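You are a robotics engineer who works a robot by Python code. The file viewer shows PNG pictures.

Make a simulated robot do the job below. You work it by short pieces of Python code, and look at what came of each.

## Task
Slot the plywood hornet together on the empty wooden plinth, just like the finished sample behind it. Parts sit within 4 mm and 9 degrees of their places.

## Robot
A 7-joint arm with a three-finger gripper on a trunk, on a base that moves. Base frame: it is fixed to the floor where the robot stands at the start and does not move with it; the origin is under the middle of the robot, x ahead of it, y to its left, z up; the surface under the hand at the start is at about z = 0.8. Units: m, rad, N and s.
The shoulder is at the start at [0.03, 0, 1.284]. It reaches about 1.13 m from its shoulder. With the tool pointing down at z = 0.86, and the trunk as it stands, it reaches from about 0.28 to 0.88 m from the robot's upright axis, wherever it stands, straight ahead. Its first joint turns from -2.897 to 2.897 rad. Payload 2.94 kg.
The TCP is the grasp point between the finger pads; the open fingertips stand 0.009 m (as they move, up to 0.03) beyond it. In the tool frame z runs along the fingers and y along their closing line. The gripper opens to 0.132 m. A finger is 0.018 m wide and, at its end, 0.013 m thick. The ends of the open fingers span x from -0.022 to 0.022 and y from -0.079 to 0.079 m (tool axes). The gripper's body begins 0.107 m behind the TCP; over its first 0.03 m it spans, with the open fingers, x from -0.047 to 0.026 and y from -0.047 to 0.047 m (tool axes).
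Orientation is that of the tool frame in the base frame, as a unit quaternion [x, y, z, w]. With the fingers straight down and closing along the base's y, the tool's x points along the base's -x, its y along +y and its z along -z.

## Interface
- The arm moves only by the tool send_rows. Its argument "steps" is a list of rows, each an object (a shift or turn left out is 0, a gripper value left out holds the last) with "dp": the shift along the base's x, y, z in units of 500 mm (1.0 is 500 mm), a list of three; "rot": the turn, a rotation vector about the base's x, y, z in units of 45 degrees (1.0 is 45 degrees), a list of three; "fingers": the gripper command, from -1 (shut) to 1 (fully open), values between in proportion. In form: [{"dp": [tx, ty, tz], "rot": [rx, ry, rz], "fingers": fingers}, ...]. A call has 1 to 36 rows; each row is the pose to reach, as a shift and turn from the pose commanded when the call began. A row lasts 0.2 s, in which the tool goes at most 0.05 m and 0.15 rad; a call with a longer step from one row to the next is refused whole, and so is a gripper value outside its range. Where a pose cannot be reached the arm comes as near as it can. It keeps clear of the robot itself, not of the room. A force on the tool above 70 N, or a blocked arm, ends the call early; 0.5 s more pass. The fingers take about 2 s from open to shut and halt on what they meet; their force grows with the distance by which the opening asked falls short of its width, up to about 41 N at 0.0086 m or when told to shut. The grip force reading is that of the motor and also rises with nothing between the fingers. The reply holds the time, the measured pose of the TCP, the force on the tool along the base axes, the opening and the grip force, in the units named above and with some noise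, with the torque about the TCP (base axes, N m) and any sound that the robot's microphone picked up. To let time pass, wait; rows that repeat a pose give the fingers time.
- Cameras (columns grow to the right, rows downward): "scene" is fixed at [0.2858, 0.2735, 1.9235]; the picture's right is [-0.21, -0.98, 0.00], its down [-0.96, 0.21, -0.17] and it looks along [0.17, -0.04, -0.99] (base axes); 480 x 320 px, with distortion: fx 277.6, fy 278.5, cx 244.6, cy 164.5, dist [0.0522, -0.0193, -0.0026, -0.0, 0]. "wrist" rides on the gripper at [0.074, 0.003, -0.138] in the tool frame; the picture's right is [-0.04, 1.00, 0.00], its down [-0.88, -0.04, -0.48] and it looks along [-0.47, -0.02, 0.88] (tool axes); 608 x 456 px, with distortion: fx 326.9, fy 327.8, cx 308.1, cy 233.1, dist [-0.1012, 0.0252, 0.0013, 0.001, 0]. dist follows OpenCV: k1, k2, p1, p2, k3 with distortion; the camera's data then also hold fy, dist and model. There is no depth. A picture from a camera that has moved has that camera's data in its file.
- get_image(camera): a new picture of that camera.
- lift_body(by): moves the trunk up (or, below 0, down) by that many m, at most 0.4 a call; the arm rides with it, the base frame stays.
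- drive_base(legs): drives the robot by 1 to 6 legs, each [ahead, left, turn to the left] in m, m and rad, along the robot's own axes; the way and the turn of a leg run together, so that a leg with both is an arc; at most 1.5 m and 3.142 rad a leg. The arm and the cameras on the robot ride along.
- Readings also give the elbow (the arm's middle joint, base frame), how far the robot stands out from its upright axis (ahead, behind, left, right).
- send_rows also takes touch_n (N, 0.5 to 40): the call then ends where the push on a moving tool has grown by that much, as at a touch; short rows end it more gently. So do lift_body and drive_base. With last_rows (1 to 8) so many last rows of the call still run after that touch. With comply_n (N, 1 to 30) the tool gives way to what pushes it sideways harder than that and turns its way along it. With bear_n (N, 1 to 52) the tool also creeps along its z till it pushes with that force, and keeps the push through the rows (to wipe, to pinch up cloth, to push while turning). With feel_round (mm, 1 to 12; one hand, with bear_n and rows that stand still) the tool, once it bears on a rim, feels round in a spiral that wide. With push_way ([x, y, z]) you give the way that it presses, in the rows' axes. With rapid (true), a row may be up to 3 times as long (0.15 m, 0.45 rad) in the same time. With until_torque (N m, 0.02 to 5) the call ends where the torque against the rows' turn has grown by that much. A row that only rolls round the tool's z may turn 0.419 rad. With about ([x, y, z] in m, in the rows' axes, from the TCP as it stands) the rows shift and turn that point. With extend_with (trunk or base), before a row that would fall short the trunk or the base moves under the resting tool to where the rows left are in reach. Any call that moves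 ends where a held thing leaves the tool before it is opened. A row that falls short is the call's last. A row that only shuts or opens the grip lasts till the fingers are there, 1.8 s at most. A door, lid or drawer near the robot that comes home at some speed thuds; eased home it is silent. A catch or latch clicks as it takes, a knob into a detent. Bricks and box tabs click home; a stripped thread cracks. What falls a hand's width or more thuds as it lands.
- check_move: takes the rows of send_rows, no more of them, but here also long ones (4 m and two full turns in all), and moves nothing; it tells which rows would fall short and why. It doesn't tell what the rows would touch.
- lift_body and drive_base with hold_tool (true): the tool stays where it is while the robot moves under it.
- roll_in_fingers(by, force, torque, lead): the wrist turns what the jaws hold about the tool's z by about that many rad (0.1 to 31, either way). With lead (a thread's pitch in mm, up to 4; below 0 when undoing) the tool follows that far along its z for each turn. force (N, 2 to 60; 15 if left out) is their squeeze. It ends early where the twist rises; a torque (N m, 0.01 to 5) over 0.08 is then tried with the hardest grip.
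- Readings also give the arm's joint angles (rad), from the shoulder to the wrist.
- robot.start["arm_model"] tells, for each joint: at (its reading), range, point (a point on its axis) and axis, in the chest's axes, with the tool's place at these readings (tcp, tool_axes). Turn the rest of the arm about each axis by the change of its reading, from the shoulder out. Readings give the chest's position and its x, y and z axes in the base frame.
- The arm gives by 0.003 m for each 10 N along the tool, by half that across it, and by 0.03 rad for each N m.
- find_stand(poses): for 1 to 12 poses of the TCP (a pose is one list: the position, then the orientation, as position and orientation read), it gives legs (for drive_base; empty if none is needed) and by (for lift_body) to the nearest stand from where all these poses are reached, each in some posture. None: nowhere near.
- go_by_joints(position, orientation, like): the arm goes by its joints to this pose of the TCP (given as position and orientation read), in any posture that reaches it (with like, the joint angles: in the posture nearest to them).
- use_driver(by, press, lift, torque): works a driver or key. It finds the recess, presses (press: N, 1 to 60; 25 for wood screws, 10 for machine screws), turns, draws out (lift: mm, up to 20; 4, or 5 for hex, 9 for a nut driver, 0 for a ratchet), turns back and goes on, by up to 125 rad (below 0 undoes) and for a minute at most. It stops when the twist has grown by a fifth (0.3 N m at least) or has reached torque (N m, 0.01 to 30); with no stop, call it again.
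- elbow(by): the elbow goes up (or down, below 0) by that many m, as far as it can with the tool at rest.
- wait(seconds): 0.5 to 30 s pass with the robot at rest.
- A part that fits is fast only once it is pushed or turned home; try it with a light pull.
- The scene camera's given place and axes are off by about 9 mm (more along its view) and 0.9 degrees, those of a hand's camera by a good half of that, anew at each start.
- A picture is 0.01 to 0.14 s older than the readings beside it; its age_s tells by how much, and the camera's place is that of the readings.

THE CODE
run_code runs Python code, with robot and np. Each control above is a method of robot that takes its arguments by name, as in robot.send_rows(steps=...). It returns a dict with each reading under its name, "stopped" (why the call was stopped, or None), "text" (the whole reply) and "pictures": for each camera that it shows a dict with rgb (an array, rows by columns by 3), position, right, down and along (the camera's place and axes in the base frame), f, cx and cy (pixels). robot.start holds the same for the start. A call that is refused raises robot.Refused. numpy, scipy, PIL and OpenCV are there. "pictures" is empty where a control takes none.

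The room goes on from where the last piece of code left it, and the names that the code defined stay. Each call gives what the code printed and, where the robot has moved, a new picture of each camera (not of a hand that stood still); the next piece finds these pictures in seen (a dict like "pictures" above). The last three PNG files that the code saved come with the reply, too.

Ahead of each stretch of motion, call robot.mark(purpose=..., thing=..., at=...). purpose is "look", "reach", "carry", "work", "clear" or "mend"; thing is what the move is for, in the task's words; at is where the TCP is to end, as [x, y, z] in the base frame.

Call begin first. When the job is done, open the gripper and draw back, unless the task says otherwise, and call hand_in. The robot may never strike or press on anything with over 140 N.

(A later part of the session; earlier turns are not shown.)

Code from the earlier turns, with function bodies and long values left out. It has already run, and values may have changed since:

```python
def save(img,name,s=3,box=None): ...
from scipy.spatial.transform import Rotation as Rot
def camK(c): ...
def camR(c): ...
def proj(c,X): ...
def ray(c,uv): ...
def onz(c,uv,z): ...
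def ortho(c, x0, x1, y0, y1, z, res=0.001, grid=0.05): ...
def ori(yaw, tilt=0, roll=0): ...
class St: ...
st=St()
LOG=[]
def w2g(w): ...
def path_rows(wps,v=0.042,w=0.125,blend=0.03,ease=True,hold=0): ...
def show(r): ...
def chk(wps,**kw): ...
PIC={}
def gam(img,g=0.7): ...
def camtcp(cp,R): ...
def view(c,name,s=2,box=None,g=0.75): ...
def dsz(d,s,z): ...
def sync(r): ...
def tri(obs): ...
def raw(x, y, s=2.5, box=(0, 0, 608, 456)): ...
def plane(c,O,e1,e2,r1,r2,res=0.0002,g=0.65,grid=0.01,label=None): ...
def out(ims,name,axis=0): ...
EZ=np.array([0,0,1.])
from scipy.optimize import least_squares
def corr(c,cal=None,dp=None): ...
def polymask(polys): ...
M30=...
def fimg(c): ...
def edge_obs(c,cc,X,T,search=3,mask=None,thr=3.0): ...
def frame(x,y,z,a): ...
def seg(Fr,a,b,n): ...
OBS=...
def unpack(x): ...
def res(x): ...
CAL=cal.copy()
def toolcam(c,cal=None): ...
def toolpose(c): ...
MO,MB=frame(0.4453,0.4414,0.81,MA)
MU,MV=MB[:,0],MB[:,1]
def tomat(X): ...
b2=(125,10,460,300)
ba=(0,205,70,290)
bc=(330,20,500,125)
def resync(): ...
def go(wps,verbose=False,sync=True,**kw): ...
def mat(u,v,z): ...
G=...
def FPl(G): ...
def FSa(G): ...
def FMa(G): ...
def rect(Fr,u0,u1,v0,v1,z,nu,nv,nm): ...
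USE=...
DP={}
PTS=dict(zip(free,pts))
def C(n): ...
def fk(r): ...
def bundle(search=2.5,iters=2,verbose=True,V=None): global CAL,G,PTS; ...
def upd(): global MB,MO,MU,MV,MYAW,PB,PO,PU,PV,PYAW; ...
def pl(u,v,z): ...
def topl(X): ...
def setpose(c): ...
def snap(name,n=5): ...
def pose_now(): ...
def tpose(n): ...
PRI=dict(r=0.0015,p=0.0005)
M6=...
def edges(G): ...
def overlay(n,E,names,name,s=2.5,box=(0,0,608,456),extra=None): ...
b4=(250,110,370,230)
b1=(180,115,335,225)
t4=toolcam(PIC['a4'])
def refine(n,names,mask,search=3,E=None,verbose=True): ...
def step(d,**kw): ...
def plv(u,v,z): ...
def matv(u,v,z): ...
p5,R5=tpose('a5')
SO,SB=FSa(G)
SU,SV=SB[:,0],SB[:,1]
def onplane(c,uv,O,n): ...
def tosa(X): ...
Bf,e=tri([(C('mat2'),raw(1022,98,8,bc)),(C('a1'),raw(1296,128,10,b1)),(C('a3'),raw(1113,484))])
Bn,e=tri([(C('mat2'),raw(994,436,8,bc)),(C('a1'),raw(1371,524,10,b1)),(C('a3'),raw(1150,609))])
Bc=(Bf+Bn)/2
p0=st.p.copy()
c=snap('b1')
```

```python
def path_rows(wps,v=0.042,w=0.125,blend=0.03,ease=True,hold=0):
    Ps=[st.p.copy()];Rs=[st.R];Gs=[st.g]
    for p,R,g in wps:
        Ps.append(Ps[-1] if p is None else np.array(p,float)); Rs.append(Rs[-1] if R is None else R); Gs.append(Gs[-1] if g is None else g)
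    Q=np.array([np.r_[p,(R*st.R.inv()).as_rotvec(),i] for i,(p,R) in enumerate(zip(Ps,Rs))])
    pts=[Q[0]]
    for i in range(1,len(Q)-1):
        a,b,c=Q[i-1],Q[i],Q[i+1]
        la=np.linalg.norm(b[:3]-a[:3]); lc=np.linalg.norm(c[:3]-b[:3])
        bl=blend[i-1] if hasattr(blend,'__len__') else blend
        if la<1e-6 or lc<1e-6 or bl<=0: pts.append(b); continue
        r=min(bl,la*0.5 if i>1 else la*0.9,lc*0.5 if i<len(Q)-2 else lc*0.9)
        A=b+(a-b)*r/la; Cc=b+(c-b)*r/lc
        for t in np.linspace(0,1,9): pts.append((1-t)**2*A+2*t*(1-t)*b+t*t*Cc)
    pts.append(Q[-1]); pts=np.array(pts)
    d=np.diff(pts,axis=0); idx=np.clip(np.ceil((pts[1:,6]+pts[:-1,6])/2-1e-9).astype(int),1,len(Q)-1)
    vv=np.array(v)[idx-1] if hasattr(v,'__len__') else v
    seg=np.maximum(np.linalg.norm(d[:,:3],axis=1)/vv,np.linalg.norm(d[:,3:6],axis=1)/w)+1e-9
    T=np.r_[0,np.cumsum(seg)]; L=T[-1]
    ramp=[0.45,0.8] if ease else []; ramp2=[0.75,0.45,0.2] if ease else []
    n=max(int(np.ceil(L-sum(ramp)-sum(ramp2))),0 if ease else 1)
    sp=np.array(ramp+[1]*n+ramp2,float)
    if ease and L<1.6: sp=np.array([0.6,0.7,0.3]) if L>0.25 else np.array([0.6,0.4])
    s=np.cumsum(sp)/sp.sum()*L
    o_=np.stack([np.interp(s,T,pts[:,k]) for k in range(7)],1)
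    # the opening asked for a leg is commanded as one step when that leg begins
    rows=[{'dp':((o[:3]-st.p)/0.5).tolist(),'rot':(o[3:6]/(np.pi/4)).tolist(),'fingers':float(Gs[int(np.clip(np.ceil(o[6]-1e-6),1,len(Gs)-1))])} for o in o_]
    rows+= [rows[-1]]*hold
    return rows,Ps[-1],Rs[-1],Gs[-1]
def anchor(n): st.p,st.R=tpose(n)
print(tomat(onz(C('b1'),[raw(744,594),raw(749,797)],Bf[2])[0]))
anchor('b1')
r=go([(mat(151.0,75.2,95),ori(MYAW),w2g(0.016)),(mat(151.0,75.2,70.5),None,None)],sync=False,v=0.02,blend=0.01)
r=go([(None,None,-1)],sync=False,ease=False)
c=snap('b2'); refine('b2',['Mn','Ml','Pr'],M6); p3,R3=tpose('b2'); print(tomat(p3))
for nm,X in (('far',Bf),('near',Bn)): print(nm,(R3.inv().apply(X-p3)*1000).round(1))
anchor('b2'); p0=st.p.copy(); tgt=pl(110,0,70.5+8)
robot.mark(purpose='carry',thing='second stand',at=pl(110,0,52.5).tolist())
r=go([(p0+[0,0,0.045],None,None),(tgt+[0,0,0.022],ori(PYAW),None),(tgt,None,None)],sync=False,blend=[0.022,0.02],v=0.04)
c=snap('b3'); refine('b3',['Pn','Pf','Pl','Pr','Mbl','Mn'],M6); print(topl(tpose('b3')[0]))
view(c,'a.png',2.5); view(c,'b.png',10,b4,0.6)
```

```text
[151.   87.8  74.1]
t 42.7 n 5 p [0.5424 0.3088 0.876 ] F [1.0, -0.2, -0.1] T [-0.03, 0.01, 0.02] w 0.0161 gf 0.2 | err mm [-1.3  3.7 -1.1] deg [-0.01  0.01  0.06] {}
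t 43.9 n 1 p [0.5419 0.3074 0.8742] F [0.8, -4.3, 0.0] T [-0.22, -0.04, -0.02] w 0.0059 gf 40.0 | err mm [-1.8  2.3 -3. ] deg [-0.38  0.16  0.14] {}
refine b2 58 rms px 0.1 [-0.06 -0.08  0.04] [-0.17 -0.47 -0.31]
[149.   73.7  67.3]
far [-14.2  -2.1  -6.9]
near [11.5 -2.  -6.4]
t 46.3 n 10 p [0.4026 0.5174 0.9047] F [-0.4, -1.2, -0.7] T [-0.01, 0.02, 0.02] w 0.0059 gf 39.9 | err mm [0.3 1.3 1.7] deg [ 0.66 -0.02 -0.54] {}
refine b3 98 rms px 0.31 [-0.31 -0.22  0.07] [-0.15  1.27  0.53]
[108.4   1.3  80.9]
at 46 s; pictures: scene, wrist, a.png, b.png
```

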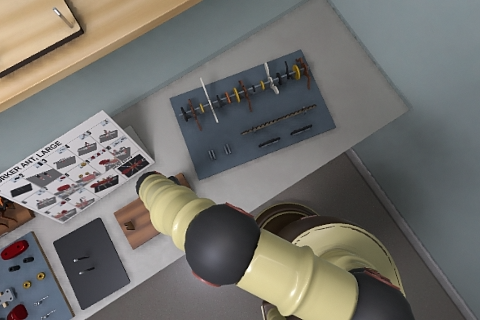

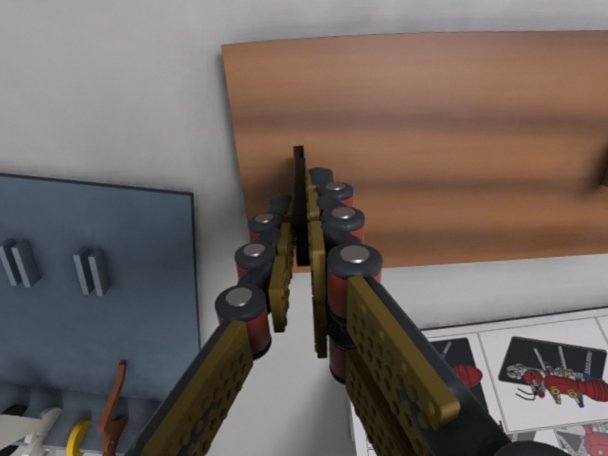

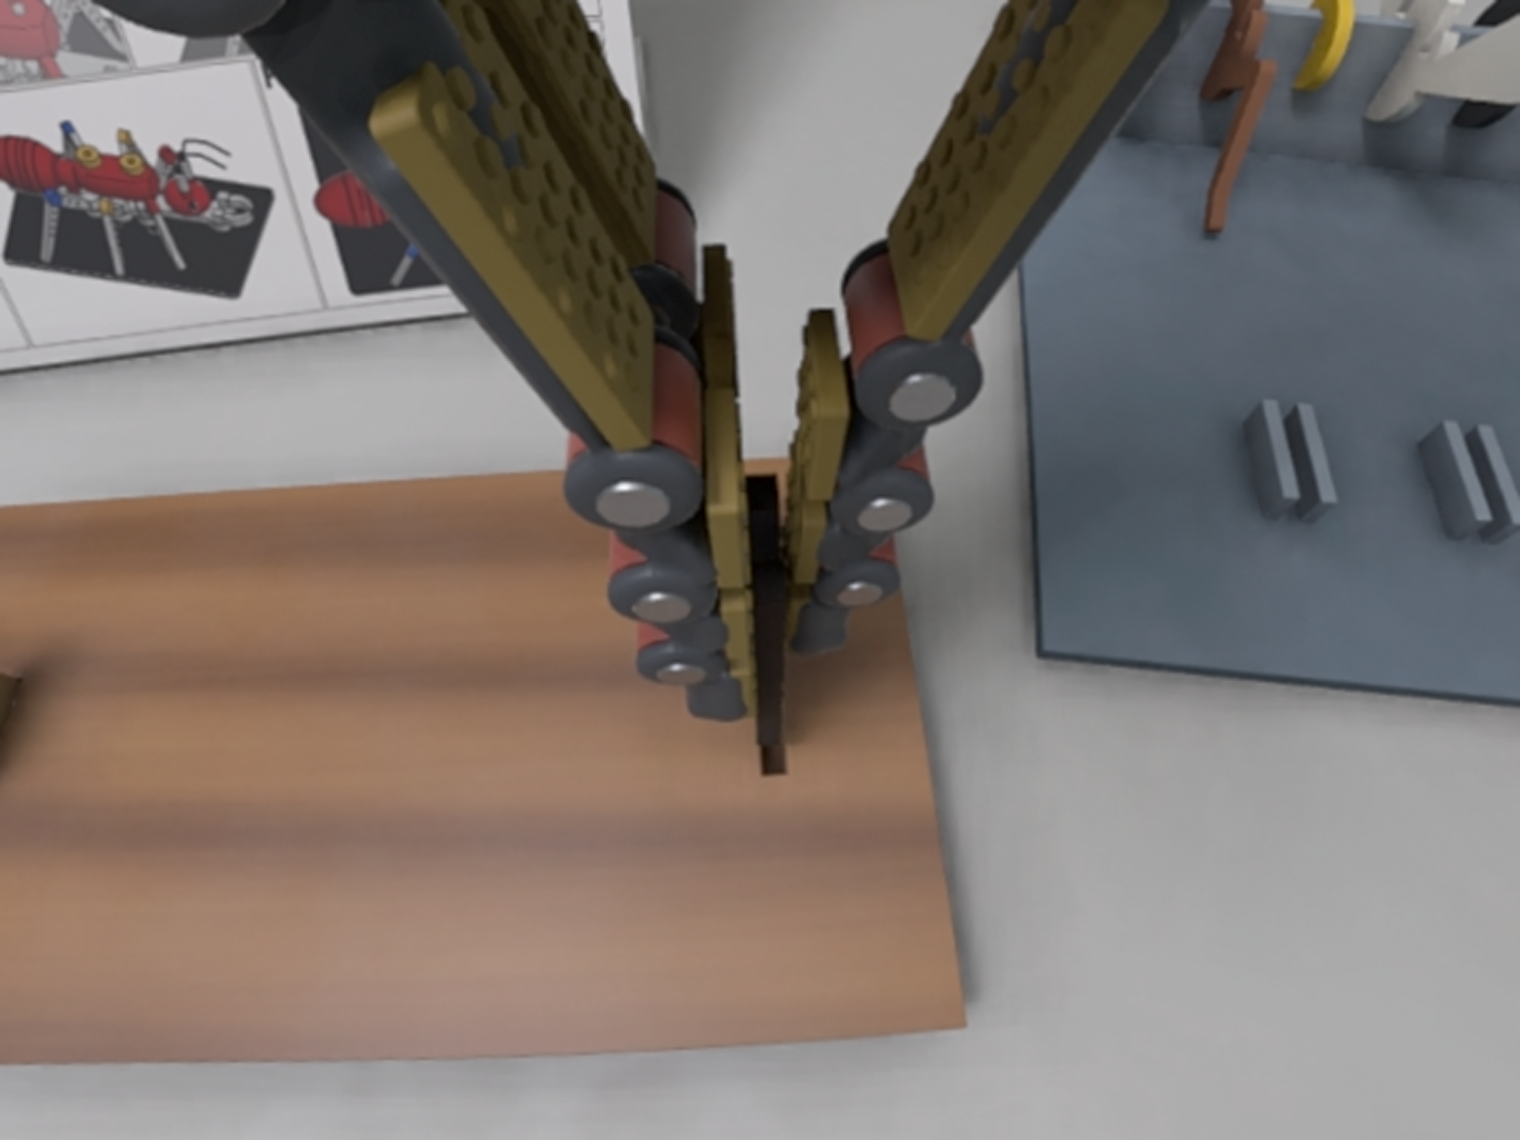

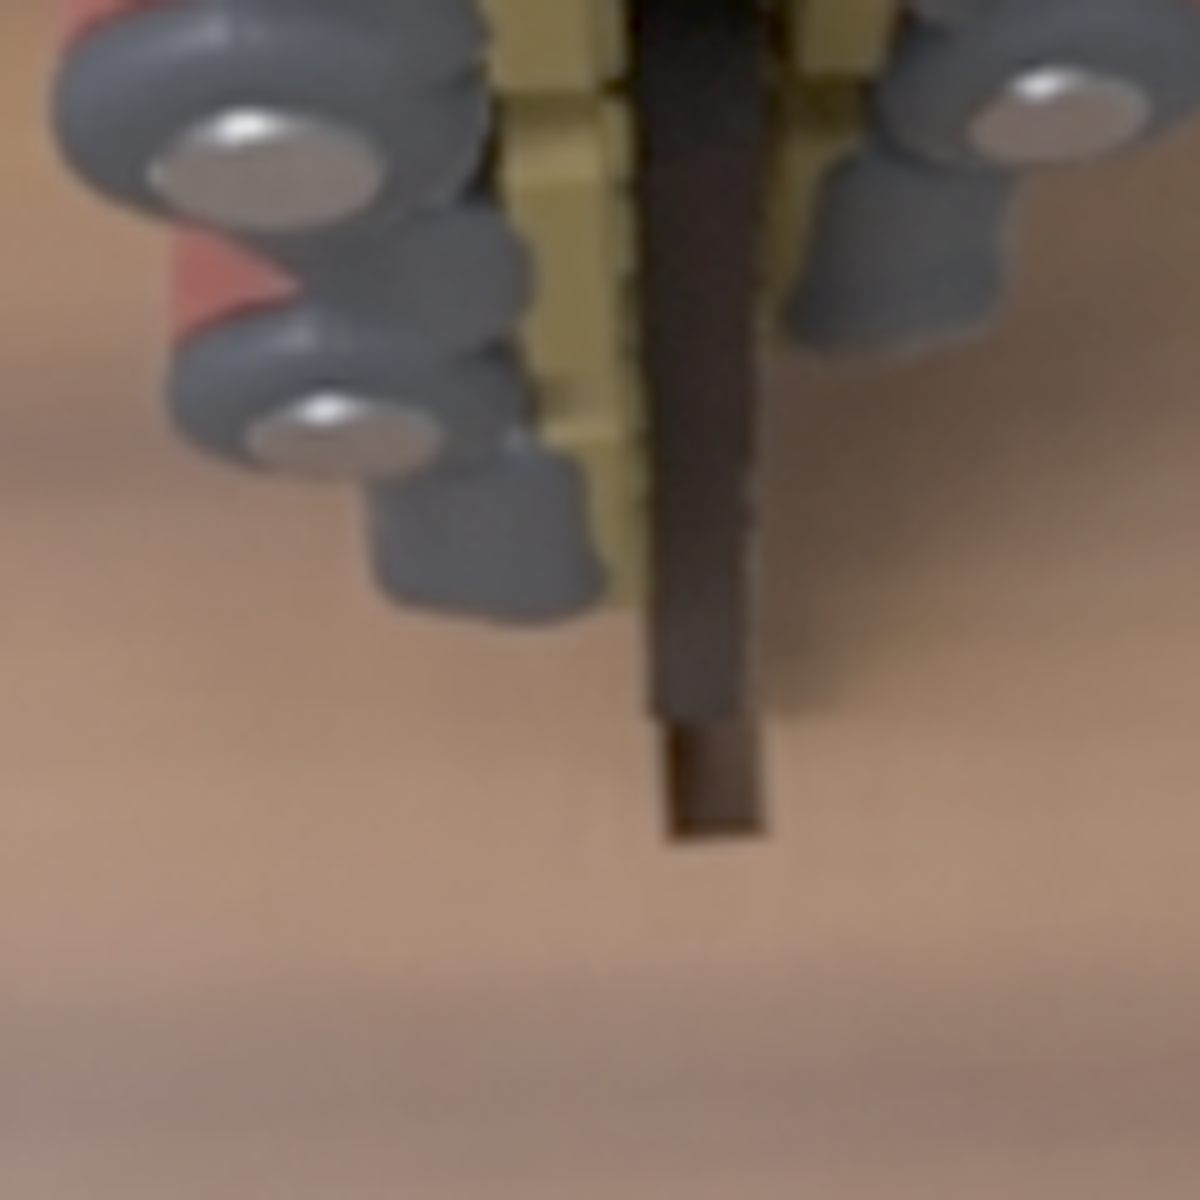

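```python
for L in LOG[5:]:
    print(L['t'],np.round(L['pt'],4),L['position'],L['joint angles'],L['chest position'],L['chest axes'][2],L['robot x, y, heading'],L['ft_force'])
for n in ['p1','a1','a2','a3','a4','a5','a6','b1','b2','b3']: print(n,PIC[n]['r']['t'],tpose(n)[0].round(4))
ims=[robot.get_image(camera='wrist')['pictures']['wrist'] for i in range(3)]
for i in ims: print(i['position'],i['age_s'],np.abs(i['rgb'].astype(float)-PIC['b3']['rgb']).mean())
```

```text
23.8 [0.5348 0.3675 0.936 ] [0.5333, 0.3671, 0.9365] [-0.562, 0.33, 0.911, 1.309, 0.003, 0.585, 0.382] [0.0224, 0.0743, 1.2831] [0.0045, 0.0032, 1.0] [0.0173, 0.0646, -0.016] [-0.5, 0.1, 0.1]
25.3 [0.534  0.3701 0.877 ] [0.535, 0.3695, 0.8783] [-0.564, 0.45, 0.929, 1.241, 0.012, 0.517, 0.386] [0.0226, 0.0747, 1.2831] [0.0046, 0.0035, 1.0] [0.0173, 0.0646, -0.016] [-0.7, -0.5, 1.0]
26.5 [0.534  0.3701 0.877 ] [0.5347, 0.371, 0.8771] [-0.564, 0.454, 0.927, 1.237, 0.01, 0.518, 0.386] [0.0226, 0.0746, 1.2831] [0.0046, 0.0035, 1.0] [0.0173, 0.0646, -0.016] [0.0, -0.5, 0.6]
30.7 [0.3284 0.7237 0.9061] [0.3321, 0.7226, 0.9066] [-1.176, 0.745, 0.688, 0.906, -0.002, 0.796, 0.82] [0.0211, 0.078, 1.2824] [0.0029, 0.0064, 1.0] [0.0173, 0.0646, -0.016] [0.3, -0.2, 0.9]
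31.9 [0.3263 0.7243 0.8966] [0.3299, 0.7242, 0.8974] [-1.18, 0.759, 0.689, 0.901, -0.002, 0.784, 0.824] [0.0211, 0.0781, 1.2824] [0.0029, 0.0065, 1.0] [0.0173, 0.0646, -0.016] [0.8, 0.1, -0.6]
35.5 [0.3263 0.7246 0.8706] [0.3302, 0.7246, 0.8763] [-1.178, 0.806, 0.684, 0.876, 0.002, 0.773, 0.822] [0.0212, 0.0776, 1.2823] [0.003, 0.0061, 1.0] [0.0172, 0.0646, -0.016] [0.1, -1.5, 0.7]
36.4 [0.3302 0.7249 0.8762] [0.3306, 0.7244, 0.877] [-1.178, 0.806, 0.684, 0.876, 0.003, 0.773, 0.82] [0.0211, 0.0781, 1.2824] [0.0029, 0.0065, 1.0] [0.0173, 0.0646, -0.016] [0.7, -0.3, -0.4]
40.7 [0.5465 0.3056 0.9156] [0.5454, 0.3025, 0.9168] [-0.45, 0.346, 0.906, 1.365, 0.003, 0.518, 0.272] [0.0237, 0.0739, 1.2828] [0.0045, 0.0027, 1.0] [0.0173, 0.0646, -0.016] [-0.7, 0.5, 0.4]
42.7 [0.5437 0.3051 0.8772] [0.5422, 0.3088, 0.8762] [-0.463, 0.422, 0.923, 1.323, 0.003, 0.466, 0.284] [0.024, 0.0742, 1.2828] [0.0047, 0.0029, 1.0] [0.0173, 0.0646, -0.016] [1.0, -0.2, -0.1]
43.9 [0.5437 0.3051 0.8772] [0.542, 0.3073, 0.874] [-0.466, 0.415, 0.942, 1.307, -0.012, 0.475, 0.302] [0.0241, 0.0722, 1.2831] [0.0049, 0.0024, 1.0] [0.0173, 0.0646, -0.016] [0.8, -4.3, 0.0]
46.3 [0.4023 0.5161 0.9029] [0.4024, 0.5172, 0.9046] [-0.911, 0.405, 0.892, 1.306, 0.014, 0.525, 0.55] [0.0218, 0.0754, 1.2826] [0.0037, 0.0047, 1.0] [0.0173, 0.0646, -0.016] [-0.4, -1.2, -0.7]
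p1 21.5 [0.3731 0.6097 0.9664]
a1 23.8 [0.5334 0.3667 0.9368]
a2 25.3 [0.5349 0.3699 0.8779]
a3 26.5 [0.5358 0.37   0.8768]
a4 30.7 [0.3321 0.7238 0.9069]
a5 31.9 [0.3299 0.7242 0.8973]
a6 35.5 [0.3302 0.7249 0.8762]
b1 40.7 [0.5461 0.3018 0.9165]
b2 43.9 [0.5419 0.3069 0.8739]
b3 46.3 [0.403  0.5181 0.9053]
[0.3332 0.4963 1.0422] 0.037 6.3548159048938135
[0.3332 0.4963 1.0422] 0.037 0.7925371268082487
[0.3332 0.4963 1.0422] 0.037 11.259523362957832
at 46 s; pictures: none, as the robot has not moved
```

```python
refine('b3',['Pn','Pf','Pr','Mbl','Mbn'],M6); p4,R4=tpose('b3'); print(topl(p4),(R4*ori(PYAW).inv()).as_rotvec(degrees=True).round(2))
t=onz(t4,[raw(698,718,10,b4)],0.0638)[0]; print((t*1000).round(1),topl(R4.apply(t)+p4))
tt=onz(t4,[raw(762,476)],-0.0068)[0]; print((tt*1000).round(1),topl(R4.apply(tt)+p4))
print('slot near end',topl(onz(C('b3'),[raw(717,838,10,b4)],G['pz'])))
```

```text
refine b3 95 rms px 0.27 [ 0.01 -0.04 -0.1 ] [ 0.28 -0.1  -0.65]
[109.2   1.   79.6] [ 0.67 -0.06 -0.64]
[16.1 -1.  63.8] [109.3 -14.8  15.8]
[-13.5   0.   -6.8] [109.4  14.5  86.5]
slot near end [[110.4 -18.3   0. ]]
at 46 s; pictures: none, as the robot has not moved
```

```python
r=step(plv(0.9,-3.0,-10),R=Rot.from_euler('z',0.5,degrees=True)*st.R,v=0.006)
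c=snap('b4'); refine('b4',['Pn','Pf','Pr','Mbl','Mbn'],M6); p4,R4=tpose('b4'); print(topl(p4),(R4*ori(PYAW).inv()).as_rotvec(degrees=True).round(2))
print(topl(R4.apply(t)+p4))
view(c,'b.png',10,b4,0.6)
```

```text
t 47.4 n 5 p [0.4001 0.5156 0.8948] F [0.9, 0.0, 0.6] T [-0.03, -0.03, -0.05] w 0.0059 gf 39.9 | err mm [0.3 1.4 1.8] deg [ 0.53 -0.01 -0.52] {}
refine b4 94 rms px 0.29 [ 0.07 -0.03 -0.16] [-0.02  0.29 -0.3 ]
[109.5  -2.   70.1] [ 0.61 -0.04 -0.18]
[109.8 -17.9   6.2]
at 47 s; pictures: scene, wrist, b.png
```

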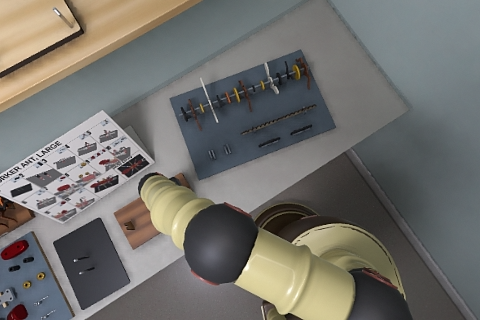

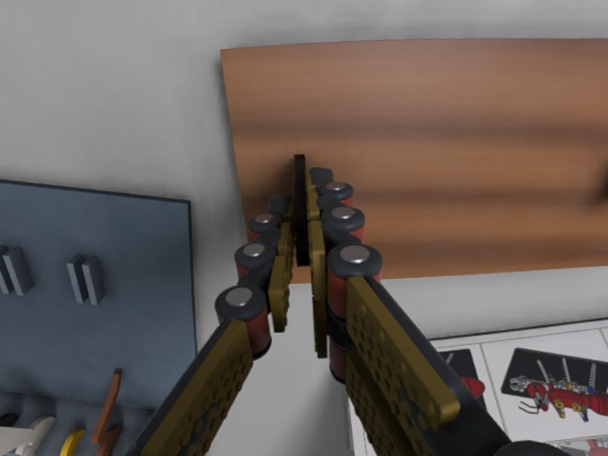

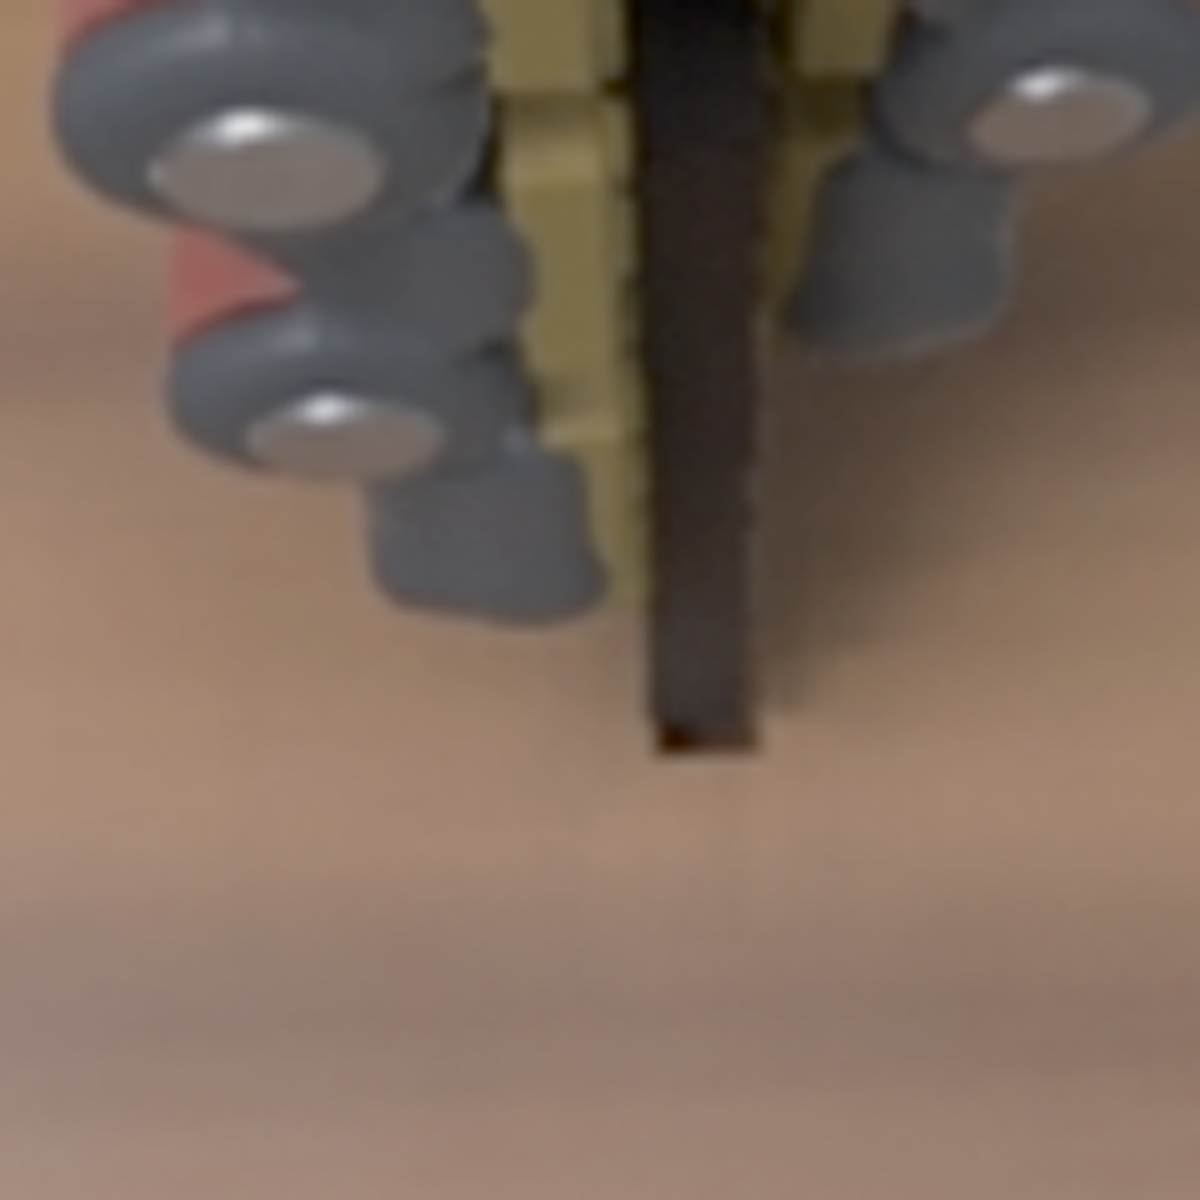

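```python
p0=st.p.copy(); z0=tpose('b4')[0][2]
r=go([(p0+plv(0.55,0,-1.5),None,None),(p0+plv(0.55,0,-26),None,None)],sync=False,v=0.002,ease=False,blend=0,touch_n=9)
c=snap('b5'); refine('b5',['Pn','Pf','Pr','Mbl','Mbn'],M6); print(topl(tpose('b5')[0]))
view(c,'b.png',10,b4,0.6)
```

```text
STOP: stopped in row 7: the force on the tool changed by as much as was asked; the commanded pose now lies on the row's line, as far along as the tool got
t 49.2 n 14 p [0.4012 0.5155 0.8903] F [-0.3, 0.7, 1.2] T [0.01, 0.01, -0.01] w 0.0059 gf 40.2 | err mm [ 1.2  1.8 23.4] deg [ 0.68 -0.07 -0.49] {}
refine b5 92 rms px 0.26 [ 0.04 -0.   -0.17] [-0.32  0.55 -0.54]
[109.7  -1.3  65.3]
at 49 s; pictures: scene, wrist, b.png
```

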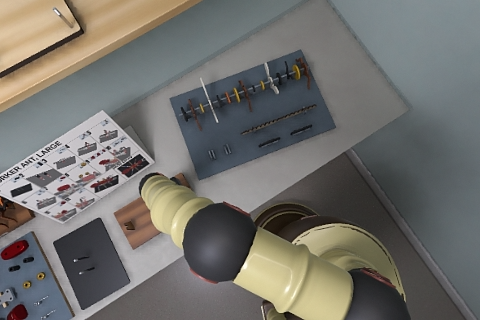

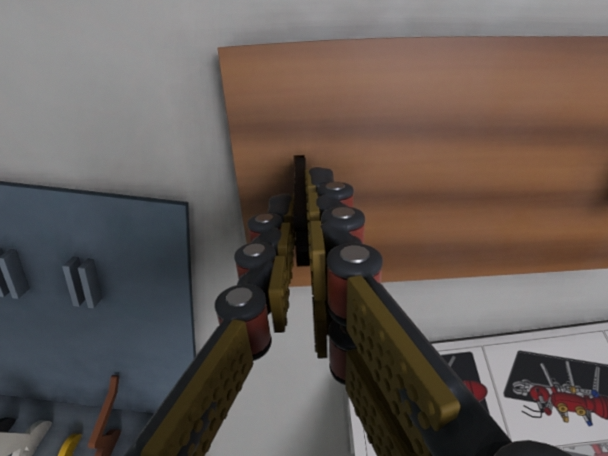

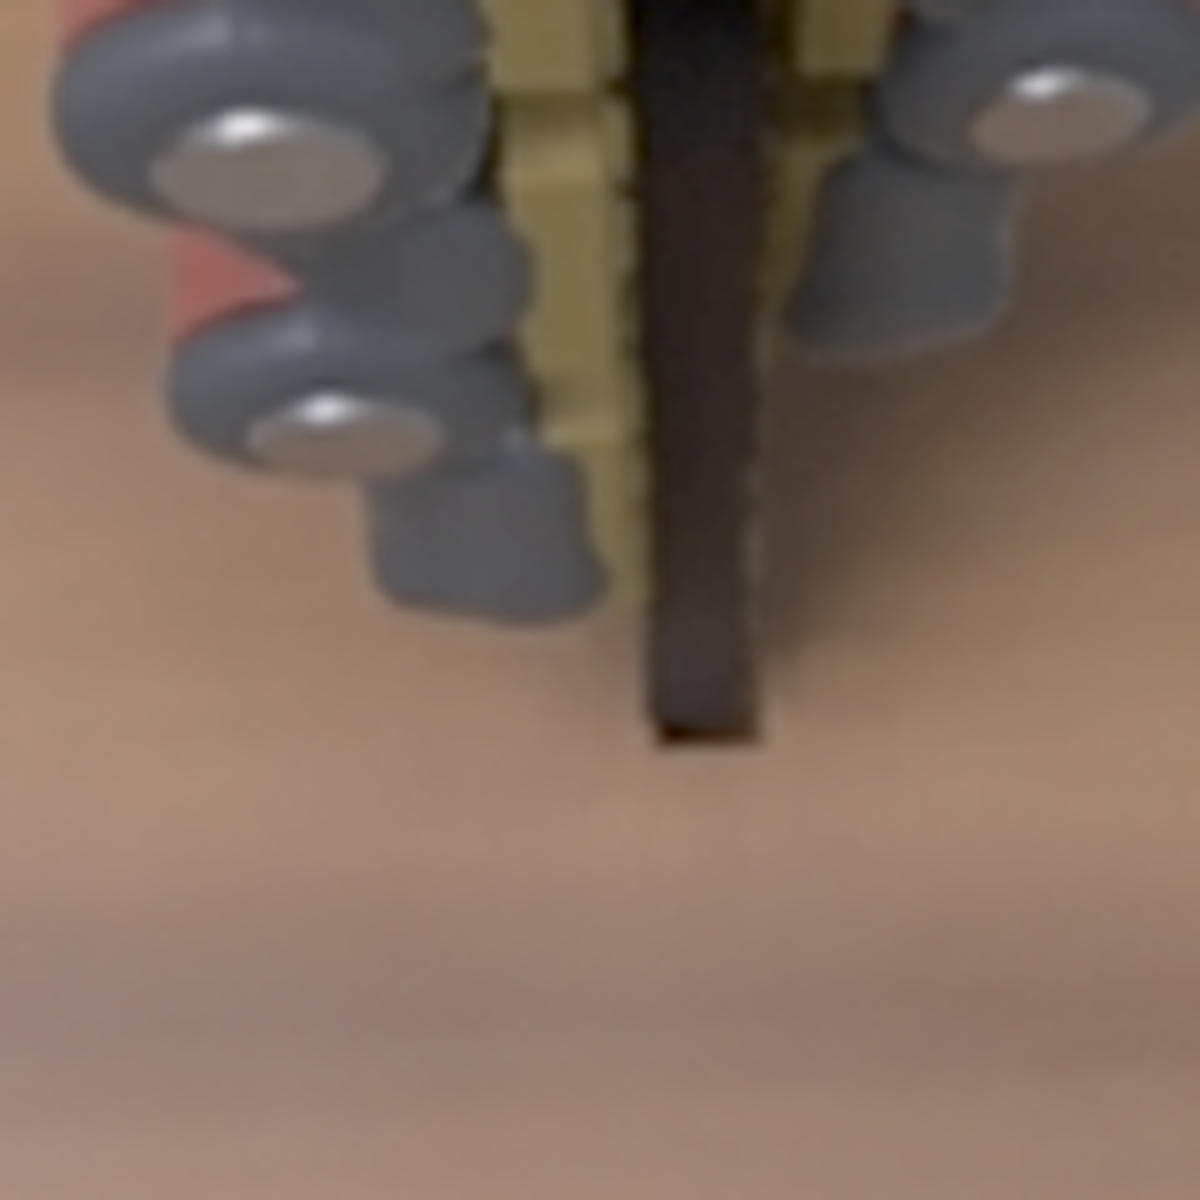

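```python
p0=st.p.copy()
r=go([(p0+plv(1.3,0,-1.0),None,None),(p0+plv(1.0,0,-4),None,None),(p0+plv(0.8,0,-21),None,None)],sync=False,v=[0.0005,0.0015,0.0025],ease=False,blend=0,touch_n=10)
c=snap('b6'); refine('b6',['Pn','Pf','Pr','Mbl','Mbn'],M6); print(topl(tpose('b6')[0]))
view(c,'b.png',10,b4,0.6)
```

```text
STOP: stopped in row 13: the force on the tool changed by as much as was asked; the commanded pose now lies on the row's line, as far along as the tool got
t 52.6 n 13 p [0.3998 0.5159 0.8749] F [0.8, -1.1, 1.1] T [-0.05, -0.07, 0.01] w 0.0059 gf 40.3 | err mm [-1.7  1.2  5.6] deg [-0.2  -0.04  0.06] {}
refine b6 86 rms px 0.31 [-0.04 -0.08 -0.18] [ 0.85 -0.18 -1.14]
[110.2  -1.6  49.4]
at 53 s; pictures: scene, wrist, b.png
```

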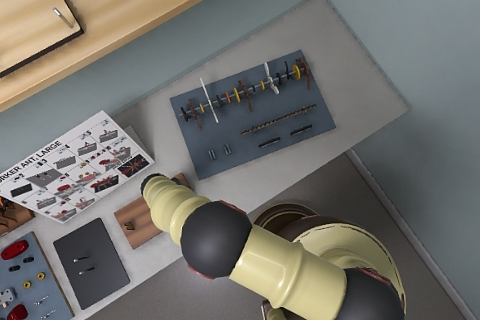

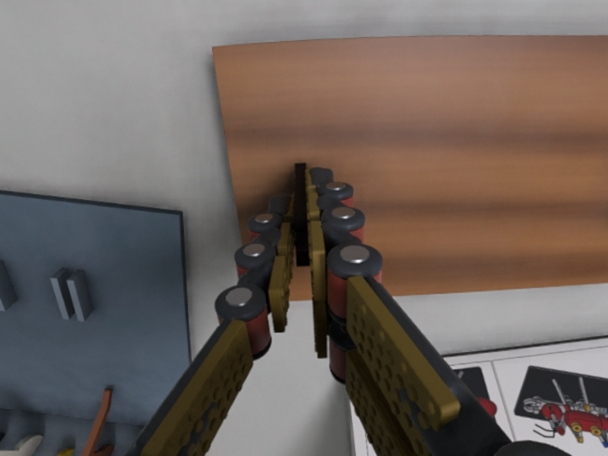

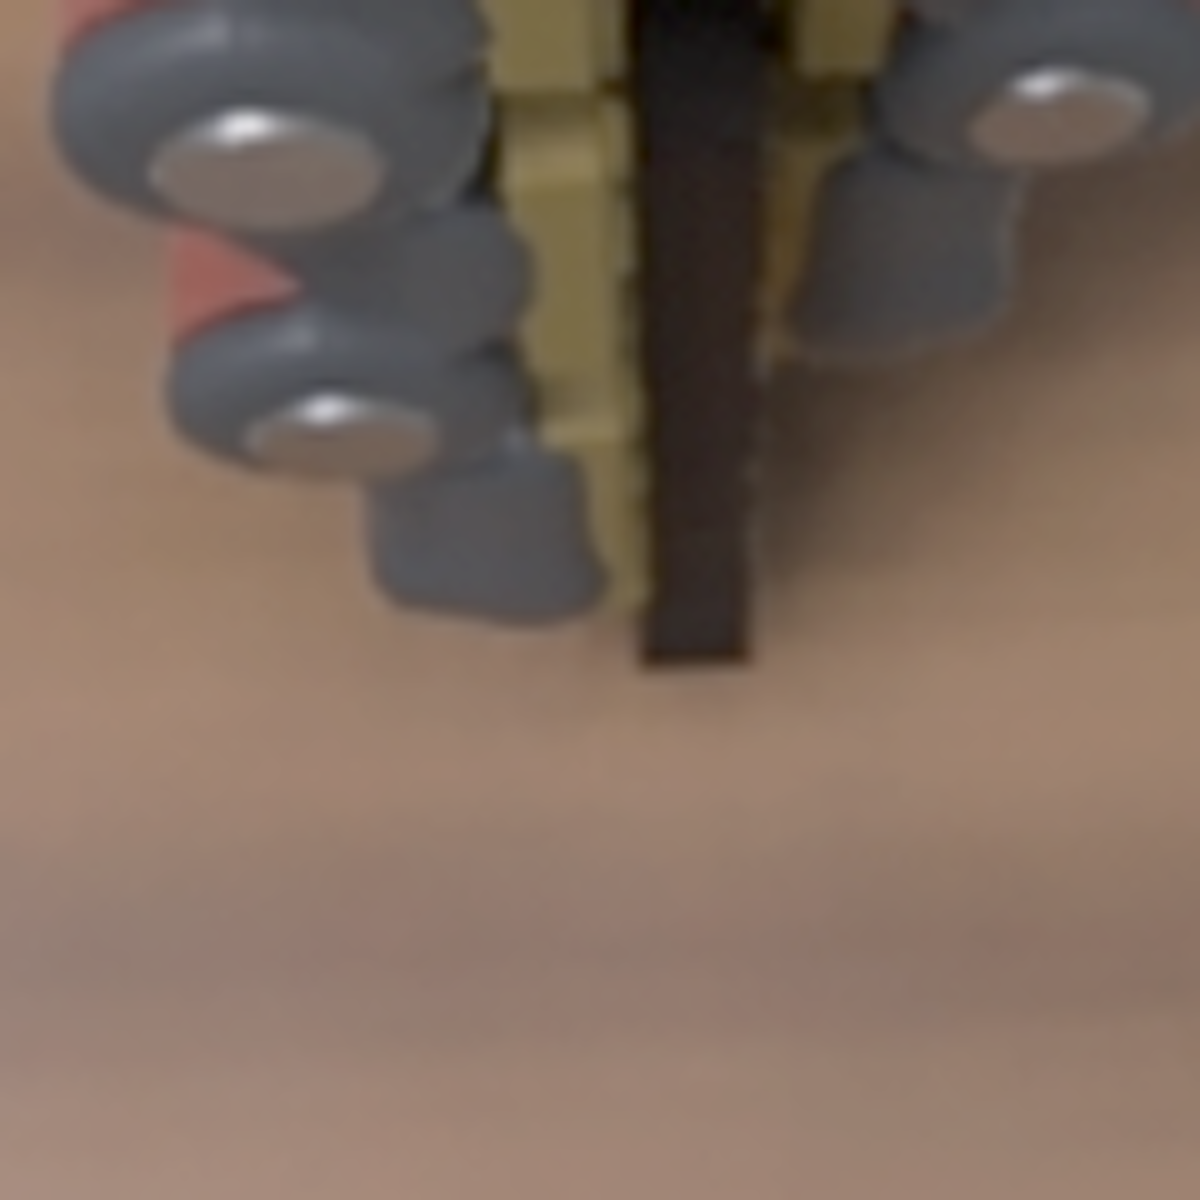

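```python
USE['b1']=(M30,['Mn','Ml','Mf','Pr']); USE['b2']=(M6,['Mn','Ml']); USE['b3']=(M6,['Pn','Pf','Pr','Mbl','Mbn']); USE['a5']=(M6,['Pn','Pf','Pl','Pr','Rl','Rr','Rf'])
OBS['foot2']['b1']=raw(1143,403); OBS['foot2']['a3']=raw(1380,318); OBS['tail']['b1']=raw(994,589); OBS['tail']['a3']=raw(1293,507); OBS['foot1']['b3']=raw(1213,231)
OBS['Bf']={'mat2':raw(1022,98,8,bc),'a1':raw(1296,128,10,b1),'a3':raw(1113,484),'b1':raw(744,594)}; PTS['Bf']=Bf
OBS['hA']={'p1':raw(283,660,10,ba),'mat2':raw(287,722,8,bc),'a1':raw(161,912,10,b1),'b1':raw(479,806),'b3':raw(1280,503)}; PTS['hA']=mat(77,55,13)
import time; t0=time.time(); bundle(2,2); upd(); print(time.time()-t0)
print({k:tomat(v).tolist() for k,v in PTS.items() if k in('tail','foot1','foot2','foot3','Bf','hA','ant_f')})
vs=tomat(PTS['tail'])[1]
out([plane(C(n),mat(0,vs,0),MU,EZ,(0.215,0.57),(-0.002,0.056),0.00023,label=n) for n in ('mat1','mat2','b1','w0')],'a.png')
```

```text
cal [ 0.03  -0.082  0.309] [3.39 0.46 9.38] sd [0.044 0.036 0.03 ] [0.14 0.6  0.82] cam in tool [  68.5    6.2 -129.5]
{'px': 0.36551, 'py': 0.61971, 'pa': 0.34214, 'sx': 0.46582, 'sy': 1.25827, 'sa': 0.3496, 'pz': 0.82487, 'L': 0.30008, 'W': 0.15987, 'us': 0.11011, 'sl': 0.03667, 'sw': 0.00637, 'mx': 0.44586, 'my': 0.44283, 'ma': 0.15729, 'mz': 0.80675, 'mL': 0.60419, 'mW': 0.37297, 'fz': 0.00406, 'fy': 0.06539, 'fw': 0.01749, 'hA': 0.0873, 'hB': 0.153, 'hv': 0.056, 'hz': 0.012, 'hw': 0.0183, 'hl': 0.041, 'mt': 0.00431}
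w0 [ 0.15  0.05 -0.03] [ 0.12  1.03 -0.09] given-read deg [0.18 0.01 0.02] {}
mat1 [-0.13 -0.05 -0.03] [ 0.18 -0.95  0.69] given-read deg [-0.04 -0.02 -0.11] {}
mat2 [-0.06 -0.06  0.02] [-0.65 -0.23  0.24] given-read deg [ 0.01  0.   -0.08] {}
s0 [-0.01 -0.05  0.08] [ 0.18 -0.06  0.45] given-read deg [0.05 0.05 0.04] {}
s1 [0.13 0.02 0.08] [-0.11  0.52  0.36] given-read deg [ 0.08 -0.08  0.05] {}
s2 [ 0.04  0.08 -0.1 ] [-0.04 -0.7  -0.89] given-read deg [-0.15  0.14 -0.18] {'Sl': 0.25}
p1 [0.06 0.14 0.06] [-0.22 -0.02  0.21] given-read deg [0.03 0.01 0.16] {'Rf': 0.22}
a1 [-0.02 -0.06 -0.02] [-0.19 -0.15  0.38] given-read deg [ 0.04 -0.07 -0.09] {}
a2 [0.02 0.   0.03] [-0.14  0.65 -0.56] given-read deg [ 0.05  0.05 -0.1 ] {}
a3 [-0.04  0.01 -0.02] [ 0.74 -0.41 -0.48] given-read deg [ 0.02  0.01 -0.04] {}
a4 [ 0.02  0.02 -0.01] [-0.1   0.97  0.35] given-read deg [-0.01 -0.08 -0.  ] {}
b1 [-0.06 -0.02  0.02] [ 0.36 -0.38 -0.23] given-read deg [-0.06 -0.03 -0.02] {'Pr': -0.26}
b2 [-0.04 -0.05  0.04] [-0.11 -0.3  -0.2 ] given-read deg [-0.03 -0.06 -0.04] {}
b3 [-0.01 -0.03 -0.07] [ 0.28 -0.05 -0.28] given-read deg [-0.06 -0.04 -0.05] {'Mbl': 0.24}
a5 [-0.01 -0.01 -0.02] [-0.29  0.09  0.05] given-read deg [ 0.05 -0.1   0.06] {}
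fing [-0.1 -0.5 -0.  -0.1  0.5  0.7  0.   0.5  0.1 -0.2 -0.5 -0.6 -0.6] pts rms 0.60663944275057
106.7844078540802
{'foot1': [79.1, 189.6, 7.8], 'foot2': [301.7, 189.9, 8.5], 'foot3': [559.3, 186.6, 14.0], 'ant_f': [486.9, 293.6, 99.9], 'tail': [224.4, 108.0, 27.6], 'Bf': [151.2, 88.0, 73.8], 'hA': [76.5, 55.5, 13.5]}
at 53 s; pictures: a.png
```

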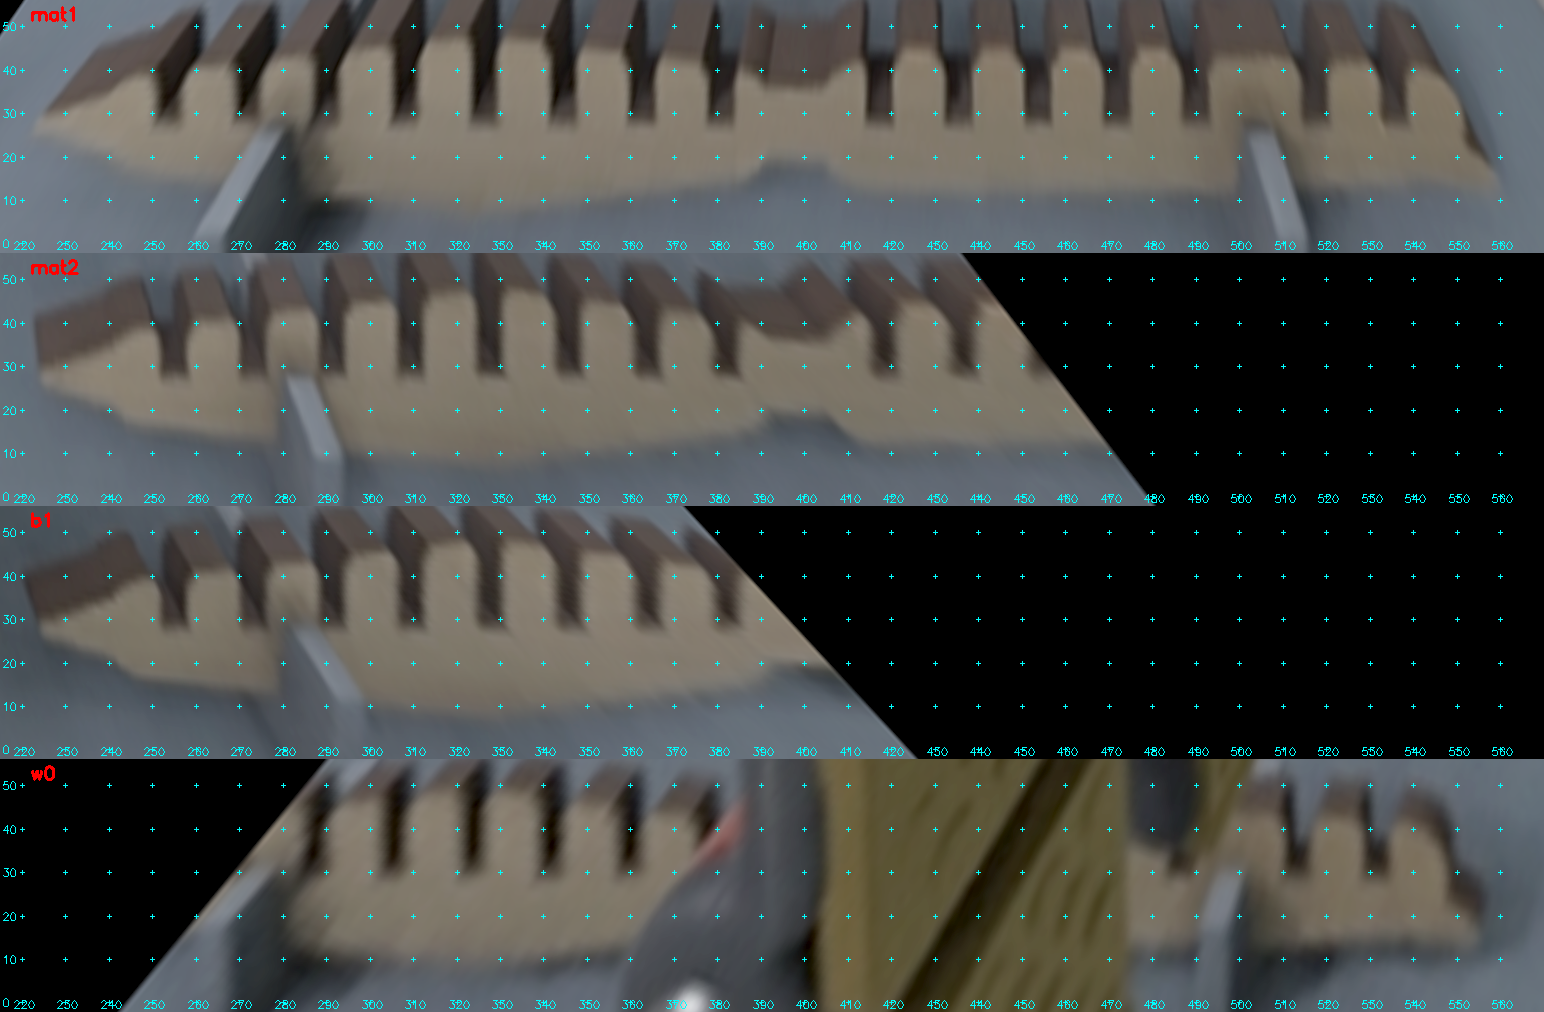

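```python
USE.pop('w0'); 
for k in ['foot3','ant_f']: PTS.pop(k)
print('rail bottom',tomat(onz(C('mat1'),[raw(200,530,4.5,b2),raw(700,511,4.5,b2),raw(1100,494,4.5,b2)],G['mz'])),tomat(onz(C('mat2'),[raw(560,566),raw(850,553),raw(1080,546)],G['mz'])),tomat(onz(C('a3'),[raw(800,203),raw(1200,199)],G['mz'])),tomat(onz(C('b1'),[raw(700,293),raw(880,288)],G['mz'])))
out([plane(C(n),mat(0,260.5,0),MU,EZ,(0.0,0.36),(-0.002,0.085),0.00024,label=n) for n in ('mat2','a1','b1')],'a.png')
out([plane(C(n),mat(0,260.5,0),MU,EZ,(0.26,0.62),(-0.002,0.11),0.00024,label=n) for n in ('mat1','b1')],'b.png')
```

```text
rail bottom [[314.2 259.9   0. ]
 [437.8 260.2   0. ]
 [537.7 259.8   0. ]] [[110.2 259.8   0. ]
 [244.5 261.3   0. ]
 [354.3 260.3   0. ]] [[110.9 261.7   0. ]
 [265.4 261.1   0. ]] [[140.  259.5   0. ]
 [213.8 259.3   0. ]]
at 53 s; pictures: a.png, b.png
```

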